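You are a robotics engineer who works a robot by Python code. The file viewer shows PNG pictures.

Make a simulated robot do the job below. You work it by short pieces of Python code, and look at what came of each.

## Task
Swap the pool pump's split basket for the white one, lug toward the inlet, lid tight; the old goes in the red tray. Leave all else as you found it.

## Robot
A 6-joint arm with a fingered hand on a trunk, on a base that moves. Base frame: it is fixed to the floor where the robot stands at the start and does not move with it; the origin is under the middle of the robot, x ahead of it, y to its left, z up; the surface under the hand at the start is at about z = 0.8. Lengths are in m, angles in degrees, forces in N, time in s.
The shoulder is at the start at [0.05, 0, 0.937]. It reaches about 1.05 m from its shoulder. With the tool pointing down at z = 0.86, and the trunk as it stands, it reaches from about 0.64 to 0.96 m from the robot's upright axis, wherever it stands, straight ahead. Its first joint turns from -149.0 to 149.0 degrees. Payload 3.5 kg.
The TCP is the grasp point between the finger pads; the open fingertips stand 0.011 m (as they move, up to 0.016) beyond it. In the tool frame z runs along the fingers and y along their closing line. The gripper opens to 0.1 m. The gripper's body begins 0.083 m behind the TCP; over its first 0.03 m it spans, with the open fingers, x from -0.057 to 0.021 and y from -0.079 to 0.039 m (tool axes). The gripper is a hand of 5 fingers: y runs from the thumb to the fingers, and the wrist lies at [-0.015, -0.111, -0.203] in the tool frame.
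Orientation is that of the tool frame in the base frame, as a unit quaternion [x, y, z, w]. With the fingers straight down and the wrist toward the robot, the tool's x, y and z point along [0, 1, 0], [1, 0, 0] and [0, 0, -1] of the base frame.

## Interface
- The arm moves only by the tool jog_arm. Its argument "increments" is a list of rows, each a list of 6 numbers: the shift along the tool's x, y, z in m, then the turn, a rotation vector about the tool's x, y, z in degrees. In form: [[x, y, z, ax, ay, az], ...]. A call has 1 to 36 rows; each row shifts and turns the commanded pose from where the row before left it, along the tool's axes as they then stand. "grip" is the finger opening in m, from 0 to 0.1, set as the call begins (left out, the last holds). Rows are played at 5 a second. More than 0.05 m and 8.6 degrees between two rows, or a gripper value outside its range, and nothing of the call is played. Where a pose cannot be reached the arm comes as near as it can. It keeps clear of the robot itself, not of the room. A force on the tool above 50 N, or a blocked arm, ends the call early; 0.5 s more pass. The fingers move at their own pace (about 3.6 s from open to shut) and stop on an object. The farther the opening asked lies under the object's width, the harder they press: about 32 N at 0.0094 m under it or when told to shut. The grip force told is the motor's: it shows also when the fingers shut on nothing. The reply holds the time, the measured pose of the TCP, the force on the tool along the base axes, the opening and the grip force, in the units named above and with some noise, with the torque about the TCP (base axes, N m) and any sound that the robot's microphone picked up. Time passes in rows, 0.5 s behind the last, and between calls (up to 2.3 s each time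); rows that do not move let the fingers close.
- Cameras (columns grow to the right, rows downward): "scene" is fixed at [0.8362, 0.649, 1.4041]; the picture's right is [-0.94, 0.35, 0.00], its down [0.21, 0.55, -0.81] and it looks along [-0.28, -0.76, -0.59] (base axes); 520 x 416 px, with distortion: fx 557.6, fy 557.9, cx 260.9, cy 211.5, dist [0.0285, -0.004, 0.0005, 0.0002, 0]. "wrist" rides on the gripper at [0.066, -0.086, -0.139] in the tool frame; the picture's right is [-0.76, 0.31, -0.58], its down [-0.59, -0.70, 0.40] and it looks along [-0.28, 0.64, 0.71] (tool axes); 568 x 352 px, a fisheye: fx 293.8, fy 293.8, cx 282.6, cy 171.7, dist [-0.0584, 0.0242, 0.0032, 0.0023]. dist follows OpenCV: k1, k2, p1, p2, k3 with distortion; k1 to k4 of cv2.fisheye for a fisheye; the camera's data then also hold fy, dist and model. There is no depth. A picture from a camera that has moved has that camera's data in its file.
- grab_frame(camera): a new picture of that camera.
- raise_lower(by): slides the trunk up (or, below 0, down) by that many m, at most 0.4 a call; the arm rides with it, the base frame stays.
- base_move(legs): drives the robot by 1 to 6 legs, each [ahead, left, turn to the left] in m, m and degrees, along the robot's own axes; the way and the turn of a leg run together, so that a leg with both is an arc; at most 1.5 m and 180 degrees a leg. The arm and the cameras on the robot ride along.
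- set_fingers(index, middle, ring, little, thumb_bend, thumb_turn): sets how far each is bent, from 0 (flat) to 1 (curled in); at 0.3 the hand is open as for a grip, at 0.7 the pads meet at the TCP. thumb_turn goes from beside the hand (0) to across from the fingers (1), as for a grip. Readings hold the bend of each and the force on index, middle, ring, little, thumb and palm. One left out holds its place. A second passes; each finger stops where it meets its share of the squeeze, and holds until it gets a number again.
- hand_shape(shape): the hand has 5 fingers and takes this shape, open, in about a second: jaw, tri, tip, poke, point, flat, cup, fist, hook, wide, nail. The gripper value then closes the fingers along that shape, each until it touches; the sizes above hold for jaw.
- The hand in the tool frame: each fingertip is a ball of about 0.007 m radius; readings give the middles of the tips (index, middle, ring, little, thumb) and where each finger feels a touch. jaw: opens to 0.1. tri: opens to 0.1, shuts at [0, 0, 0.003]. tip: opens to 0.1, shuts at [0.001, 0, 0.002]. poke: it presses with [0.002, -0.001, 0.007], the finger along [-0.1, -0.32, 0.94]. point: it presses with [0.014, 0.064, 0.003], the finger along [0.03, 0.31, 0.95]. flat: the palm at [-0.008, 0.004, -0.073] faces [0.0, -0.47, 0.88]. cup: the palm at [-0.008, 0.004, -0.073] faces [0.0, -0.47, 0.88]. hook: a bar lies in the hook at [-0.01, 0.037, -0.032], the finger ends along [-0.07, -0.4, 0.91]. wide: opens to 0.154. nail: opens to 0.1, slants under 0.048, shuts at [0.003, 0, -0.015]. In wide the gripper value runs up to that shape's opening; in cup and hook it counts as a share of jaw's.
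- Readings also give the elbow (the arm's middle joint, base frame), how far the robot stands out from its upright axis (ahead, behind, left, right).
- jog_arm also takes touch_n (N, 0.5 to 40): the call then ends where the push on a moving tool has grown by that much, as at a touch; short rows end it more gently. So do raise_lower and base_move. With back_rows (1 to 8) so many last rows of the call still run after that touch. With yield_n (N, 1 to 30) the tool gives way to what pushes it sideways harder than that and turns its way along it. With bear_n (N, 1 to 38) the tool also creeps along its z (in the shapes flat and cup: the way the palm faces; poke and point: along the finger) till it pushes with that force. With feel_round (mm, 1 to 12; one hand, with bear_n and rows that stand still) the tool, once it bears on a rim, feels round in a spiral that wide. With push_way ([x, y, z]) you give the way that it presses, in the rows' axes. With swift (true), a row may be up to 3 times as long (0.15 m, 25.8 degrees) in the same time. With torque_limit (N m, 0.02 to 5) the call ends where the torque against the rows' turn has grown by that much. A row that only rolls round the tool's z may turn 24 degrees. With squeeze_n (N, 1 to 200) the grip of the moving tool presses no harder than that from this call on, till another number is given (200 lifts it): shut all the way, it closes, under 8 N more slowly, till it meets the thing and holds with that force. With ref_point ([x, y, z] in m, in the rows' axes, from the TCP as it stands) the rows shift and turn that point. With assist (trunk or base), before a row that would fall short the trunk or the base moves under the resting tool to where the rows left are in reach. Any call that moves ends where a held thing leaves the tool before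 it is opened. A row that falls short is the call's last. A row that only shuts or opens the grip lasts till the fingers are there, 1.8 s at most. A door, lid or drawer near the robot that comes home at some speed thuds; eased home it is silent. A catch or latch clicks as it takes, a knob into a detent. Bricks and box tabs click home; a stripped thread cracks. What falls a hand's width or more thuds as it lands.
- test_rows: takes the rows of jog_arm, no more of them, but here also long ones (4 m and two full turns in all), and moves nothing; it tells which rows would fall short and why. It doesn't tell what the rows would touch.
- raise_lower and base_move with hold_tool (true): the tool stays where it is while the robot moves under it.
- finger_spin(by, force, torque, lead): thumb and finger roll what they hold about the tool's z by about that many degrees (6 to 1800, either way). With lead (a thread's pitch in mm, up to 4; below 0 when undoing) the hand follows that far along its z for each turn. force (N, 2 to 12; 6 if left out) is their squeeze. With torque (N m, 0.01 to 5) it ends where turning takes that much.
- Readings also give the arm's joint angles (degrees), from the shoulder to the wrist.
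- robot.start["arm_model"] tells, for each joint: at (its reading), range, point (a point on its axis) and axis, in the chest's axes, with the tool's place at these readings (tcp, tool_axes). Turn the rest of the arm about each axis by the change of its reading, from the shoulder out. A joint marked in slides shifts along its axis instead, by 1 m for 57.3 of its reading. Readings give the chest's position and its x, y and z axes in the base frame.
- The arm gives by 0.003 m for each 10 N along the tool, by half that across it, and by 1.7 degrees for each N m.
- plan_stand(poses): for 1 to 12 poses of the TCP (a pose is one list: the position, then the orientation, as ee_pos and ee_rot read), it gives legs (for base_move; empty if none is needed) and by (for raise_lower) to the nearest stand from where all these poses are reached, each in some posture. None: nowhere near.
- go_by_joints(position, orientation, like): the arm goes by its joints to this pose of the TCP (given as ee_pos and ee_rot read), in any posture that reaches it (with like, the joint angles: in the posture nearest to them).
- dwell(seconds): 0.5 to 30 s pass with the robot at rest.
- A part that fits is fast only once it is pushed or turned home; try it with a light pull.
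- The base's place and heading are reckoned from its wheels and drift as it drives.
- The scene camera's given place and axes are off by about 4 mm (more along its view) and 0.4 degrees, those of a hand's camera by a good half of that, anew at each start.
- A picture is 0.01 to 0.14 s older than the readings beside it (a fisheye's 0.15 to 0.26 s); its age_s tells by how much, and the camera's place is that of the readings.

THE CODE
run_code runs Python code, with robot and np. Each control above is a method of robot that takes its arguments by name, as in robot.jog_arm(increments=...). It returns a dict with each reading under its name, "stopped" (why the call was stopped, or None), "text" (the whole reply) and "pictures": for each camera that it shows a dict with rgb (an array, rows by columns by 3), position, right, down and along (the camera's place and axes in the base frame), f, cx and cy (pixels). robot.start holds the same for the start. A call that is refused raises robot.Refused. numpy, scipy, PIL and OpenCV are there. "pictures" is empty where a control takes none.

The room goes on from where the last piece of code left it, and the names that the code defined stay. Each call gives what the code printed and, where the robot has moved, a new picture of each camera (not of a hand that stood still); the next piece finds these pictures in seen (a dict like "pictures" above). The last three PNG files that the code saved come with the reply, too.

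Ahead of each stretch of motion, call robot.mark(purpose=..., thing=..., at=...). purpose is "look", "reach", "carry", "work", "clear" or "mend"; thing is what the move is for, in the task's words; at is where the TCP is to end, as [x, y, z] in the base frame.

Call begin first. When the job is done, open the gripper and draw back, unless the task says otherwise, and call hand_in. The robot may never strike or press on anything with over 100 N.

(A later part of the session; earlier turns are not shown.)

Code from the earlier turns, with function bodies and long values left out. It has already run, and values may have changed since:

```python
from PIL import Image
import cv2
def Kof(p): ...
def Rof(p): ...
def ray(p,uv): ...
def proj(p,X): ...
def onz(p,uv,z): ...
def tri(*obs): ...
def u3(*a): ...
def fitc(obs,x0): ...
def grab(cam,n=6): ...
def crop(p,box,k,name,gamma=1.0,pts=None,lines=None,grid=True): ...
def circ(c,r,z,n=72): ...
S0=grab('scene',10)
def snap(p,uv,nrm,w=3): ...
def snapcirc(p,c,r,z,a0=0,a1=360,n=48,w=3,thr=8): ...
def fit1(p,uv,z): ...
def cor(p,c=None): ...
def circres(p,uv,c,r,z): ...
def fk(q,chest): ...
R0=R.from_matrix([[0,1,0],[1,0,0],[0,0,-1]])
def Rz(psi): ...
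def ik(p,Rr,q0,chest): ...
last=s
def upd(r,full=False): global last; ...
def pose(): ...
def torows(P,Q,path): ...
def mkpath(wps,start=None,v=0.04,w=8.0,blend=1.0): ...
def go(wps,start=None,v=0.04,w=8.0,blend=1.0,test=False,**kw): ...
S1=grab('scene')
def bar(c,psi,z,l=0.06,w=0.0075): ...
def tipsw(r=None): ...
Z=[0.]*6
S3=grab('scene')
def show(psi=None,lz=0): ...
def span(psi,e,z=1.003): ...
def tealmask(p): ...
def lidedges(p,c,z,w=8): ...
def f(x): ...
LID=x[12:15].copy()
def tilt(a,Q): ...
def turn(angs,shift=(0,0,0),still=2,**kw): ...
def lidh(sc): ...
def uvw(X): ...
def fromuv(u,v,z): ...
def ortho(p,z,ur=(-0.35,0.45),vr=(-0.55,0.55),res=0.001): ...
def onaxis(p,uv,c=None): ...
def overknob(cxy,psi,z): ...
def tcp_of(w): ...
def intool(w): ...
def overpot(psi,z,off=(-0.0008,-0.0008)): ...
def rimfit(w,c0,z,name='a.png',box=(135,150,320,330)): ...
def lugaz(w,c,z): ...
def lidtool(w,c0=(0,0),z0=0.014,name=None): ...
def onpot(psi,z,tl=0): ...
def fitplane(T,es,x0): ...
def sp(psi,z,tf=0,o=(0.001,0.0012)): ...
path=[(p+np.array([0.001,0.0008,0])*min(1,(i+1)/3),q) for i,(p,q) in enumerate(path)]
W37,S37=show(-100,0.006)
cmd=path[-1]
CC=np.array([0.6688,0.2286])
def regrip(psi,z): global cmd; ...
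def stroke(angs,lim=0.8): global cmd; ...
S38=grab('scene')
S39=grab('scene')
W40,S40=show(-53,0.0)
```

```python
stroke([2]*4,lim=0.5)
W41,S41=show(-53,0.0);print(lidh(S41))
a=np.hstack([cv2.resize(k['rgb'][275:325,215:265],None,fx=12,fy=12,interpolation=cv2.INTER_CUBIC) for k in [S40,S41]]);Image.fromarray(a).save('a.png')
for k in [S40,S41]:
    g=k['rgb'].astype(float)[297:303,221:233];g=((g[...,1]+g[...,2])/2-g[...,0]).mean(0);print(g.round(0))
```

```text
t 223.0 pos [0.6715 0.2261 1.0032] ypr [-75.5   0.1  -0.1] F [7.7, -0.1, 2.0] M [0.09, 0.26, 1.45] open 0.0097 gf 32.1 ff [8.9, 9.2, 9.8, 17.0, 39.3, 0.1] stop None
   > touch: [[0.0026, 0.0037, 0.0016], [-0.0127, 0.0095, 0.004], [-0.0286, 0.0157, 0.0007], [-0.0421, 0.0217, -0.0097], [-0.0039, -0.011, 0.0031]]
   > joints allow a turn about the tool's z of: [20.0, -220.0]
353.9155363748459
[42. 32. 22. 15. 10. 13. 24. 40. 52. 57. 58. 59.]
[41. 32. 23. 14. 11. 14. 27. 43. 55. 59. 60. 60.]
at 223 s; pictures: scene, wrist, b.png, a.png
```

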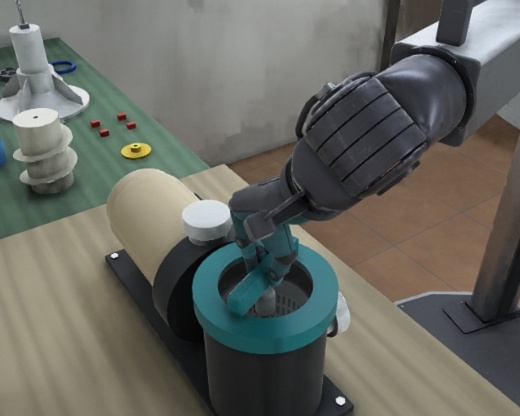

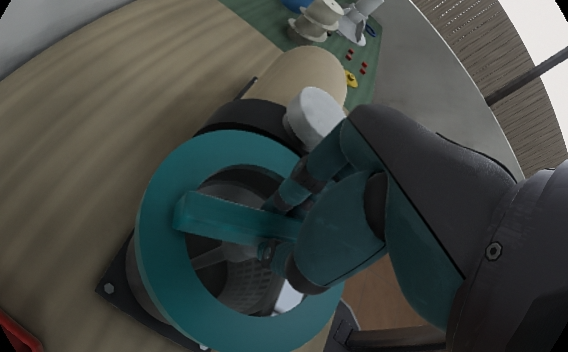

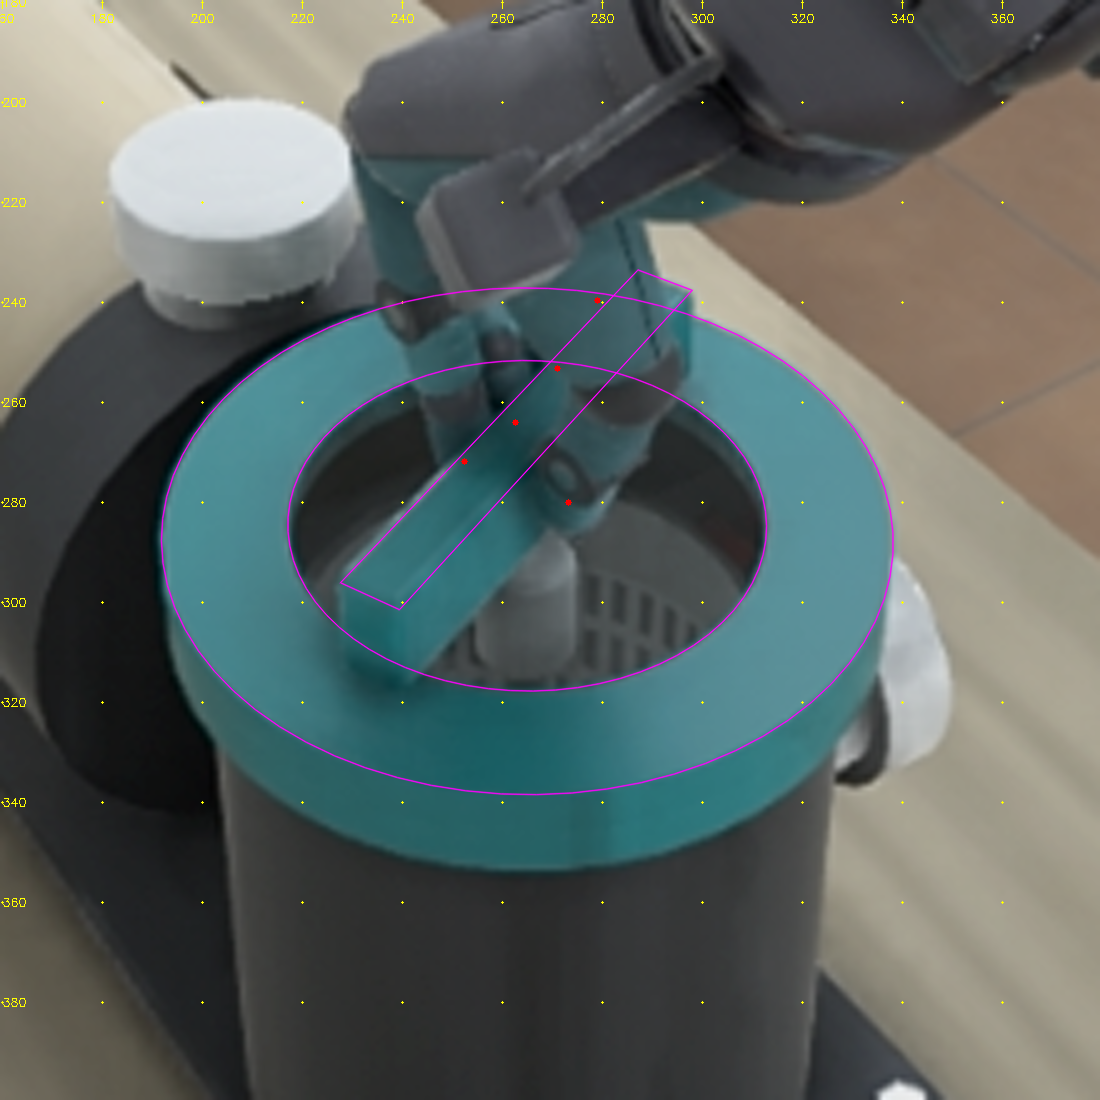

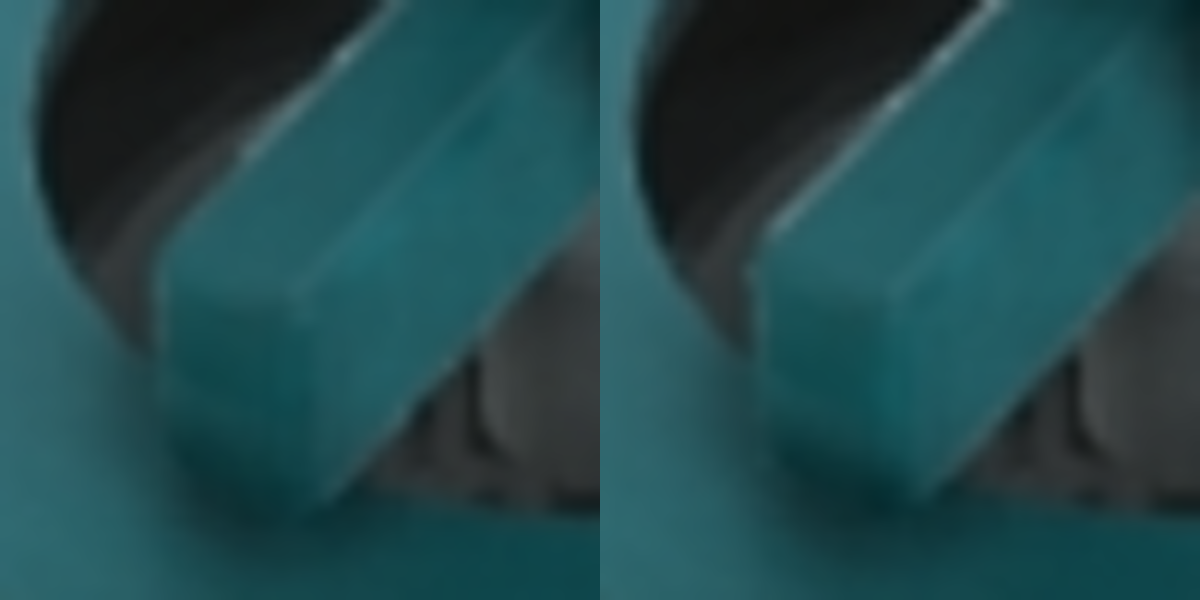

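```python
robot.mark(purpose='clear',thing='lid',at=[0.64,0.22,1.14])
ease=[(cmd[0],Rz(a)) for a in [-78,-77,-75,-72,-69,-66]]
rows=torows(*cmd,ease)+mkpath([([*CC,1.05],Rz(-56)),([0.64,0.22,1.14],Rz(-10))],start=ease[-1],v=0.02,w=7)
t=robot.test_rows(increments=rows)['text'];assert t.startswith('every'),t
upd(robot.jog_arm(increments=rows,grip=0.1))
W42=grab('wrist');S42=grab('scene',10);print(lidh(S42))
crop(cor(S42),(180,215,360,380),6,'a.png',0.6,None,[bar(LID,-53,1.0145,0.059,0.007)])
Image.fromarray(np.hstack([S1['rgb'],S42['rgb']])).save('b.png')
```

```text
t 226.5 pos [0.6716 0.2262 1.0032] ypr [-73.6   0.1  -0.1] F [1.5, 0.6, 0.4] M [-0.05, 0.0, -0.03] open 0.0996 gf 0.0 ff [0.0, 0.0, 0.0, 0.0, 0.1, 0.0] stop None
   > out of reach, approached as far as the arm can: row 1 (row 1: the arm can't take that pose from this posture; short by 0.0 m and 4.0 degrees)
   > joints allow a turn about the tool's z of: [30.0, -220.0]
353.74635332252836
at 227 s; pictures: scene, wrist, a.png, b.png
```

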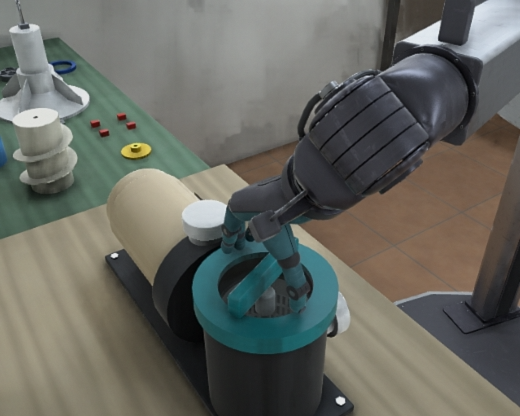

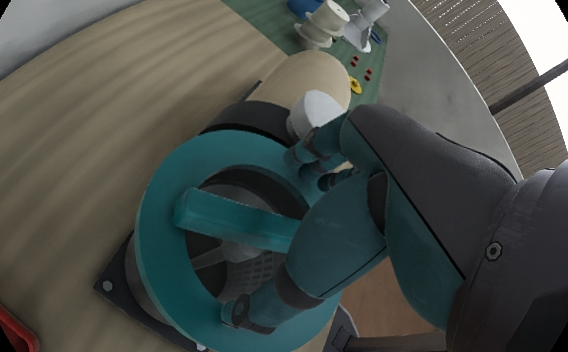

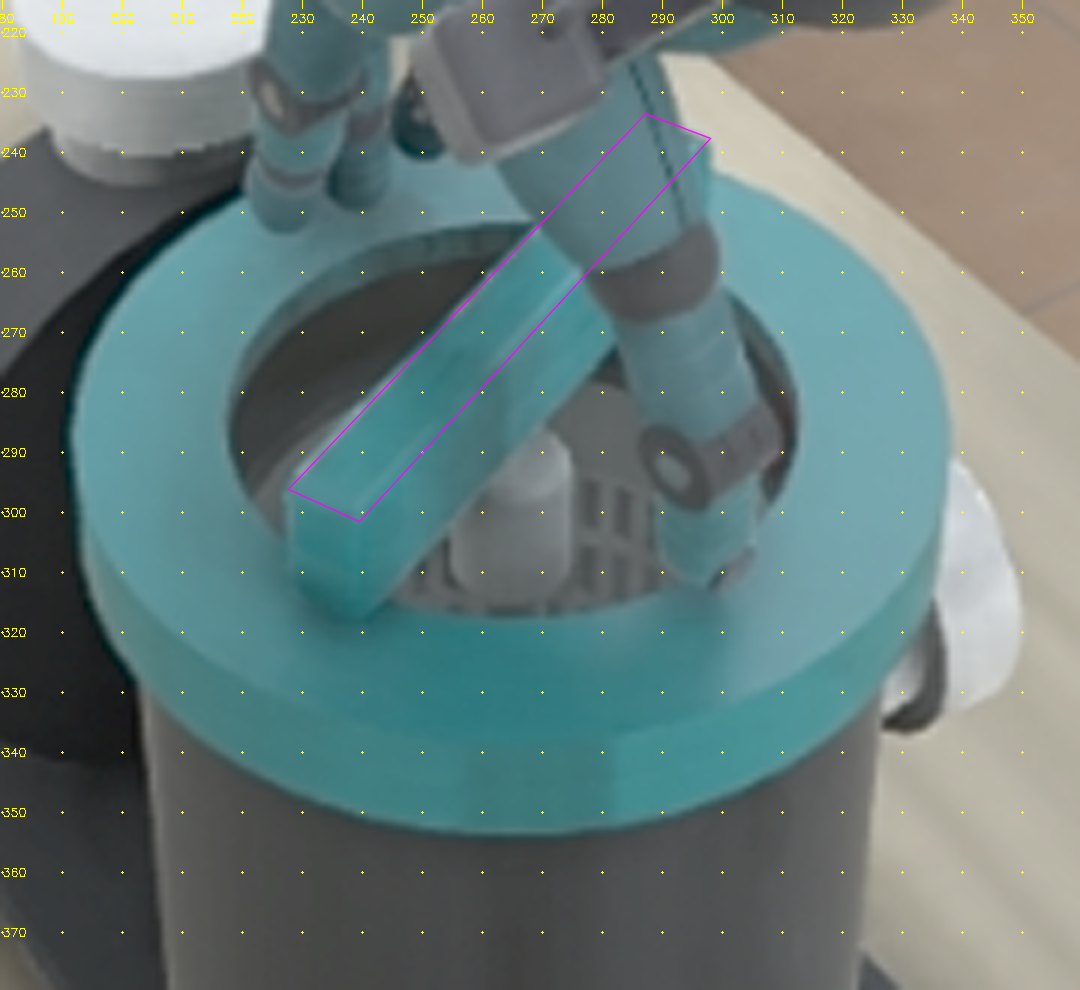

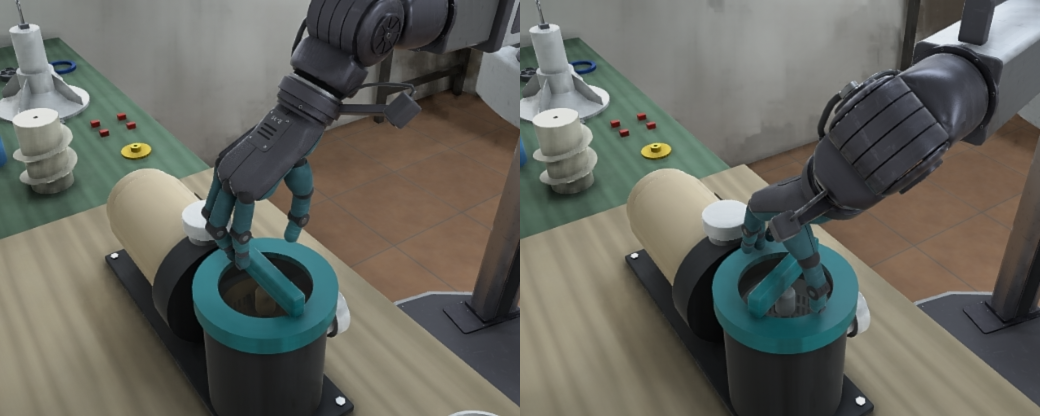

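```python
robot.mark(purpose='clear',thing='lid',at=[0.64,0.22,1.14])
rows=mkpath([([0.671,0.2265,1.045],Rz(-62)),([0.64,0.22,1.14],Rz(-10))],v=0.02,w=7)
t=robot.test_rows(increments=rows)['text'];assert t.startswith('every'),t
upd(robot.jog_arm(increments=rows))
W43=grab('wrist');S43=grab('scene',10);print(lidh(S43),lidh(S0))
crop(cor(S43),(180,215,360,380),6,'a.png',0.6,None,[bar(LID,-53,1.0145,0.059,0.007)])
Image.fromarray(np.hstack([S1['rgb'],S43['rgb']])).save('b.png')
```

```text
t 229.4 pos [0.6368 0.2213 1.141 ] ypr [-9.7  0.1 -0.1] F [0.0, 0.9, 0.6] M [0.02, -0.03, -0.03] open 0.0996 gf 0.0 ff [0.0, 0.0, 0.0, 0.1, 0.0, 0.1] stop None
   > joints allow a turn about the tool's z of: [70.0, -80.0]
353.7700456323338 353.7445775331823
at 229 s; pictures: scene, wrist, a.png, b.png
```

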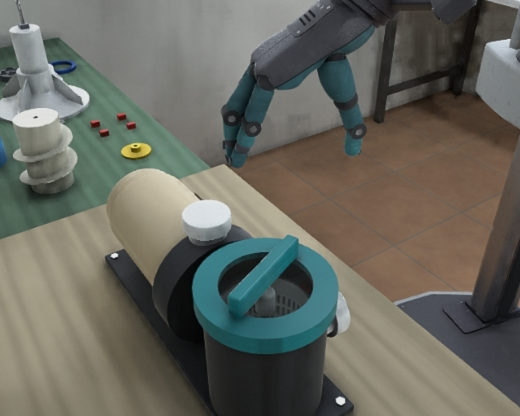

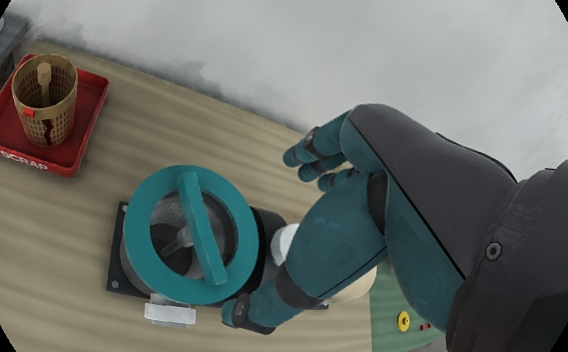

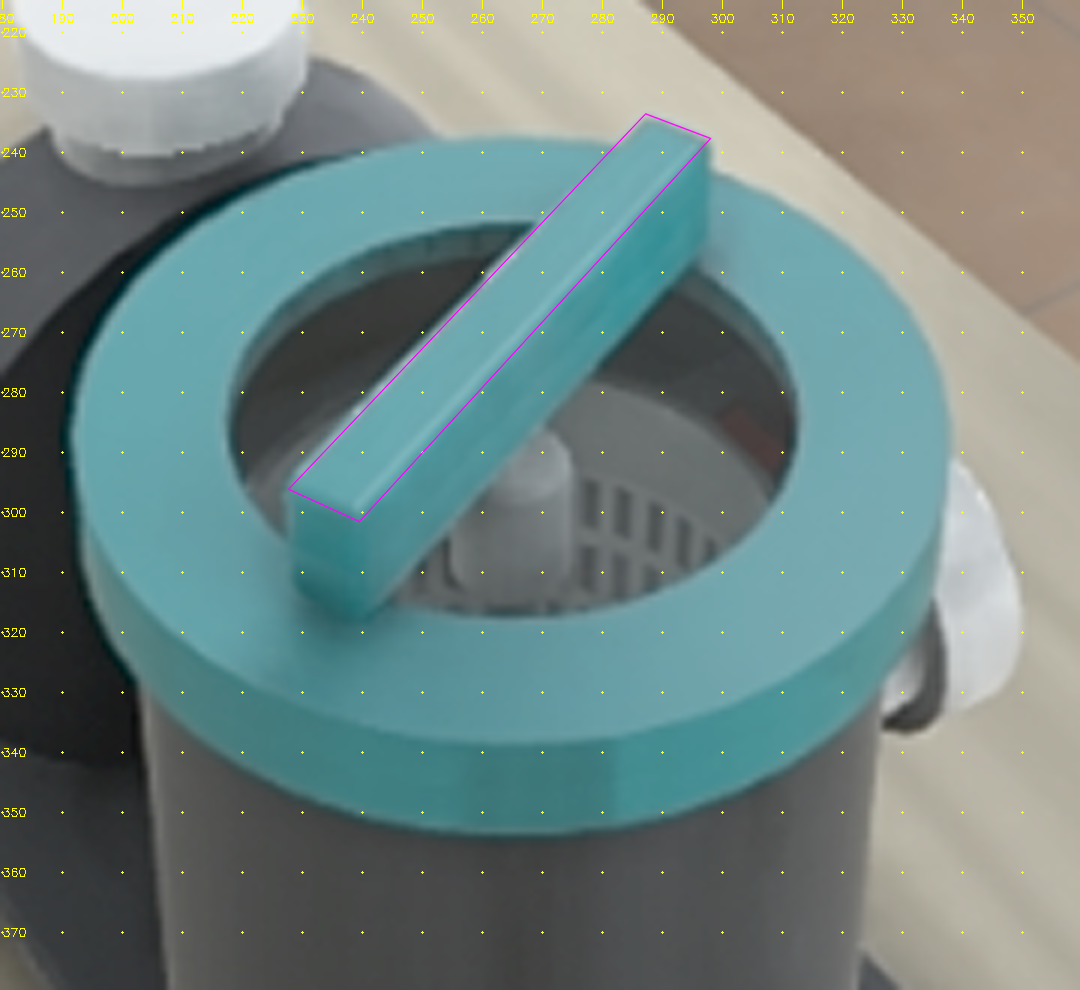

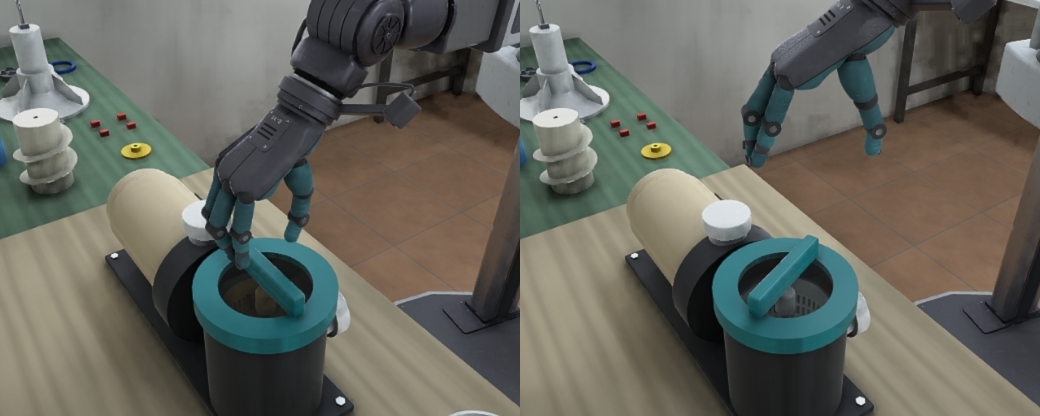

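Request:
hand_in()

```text
Handed in.
```

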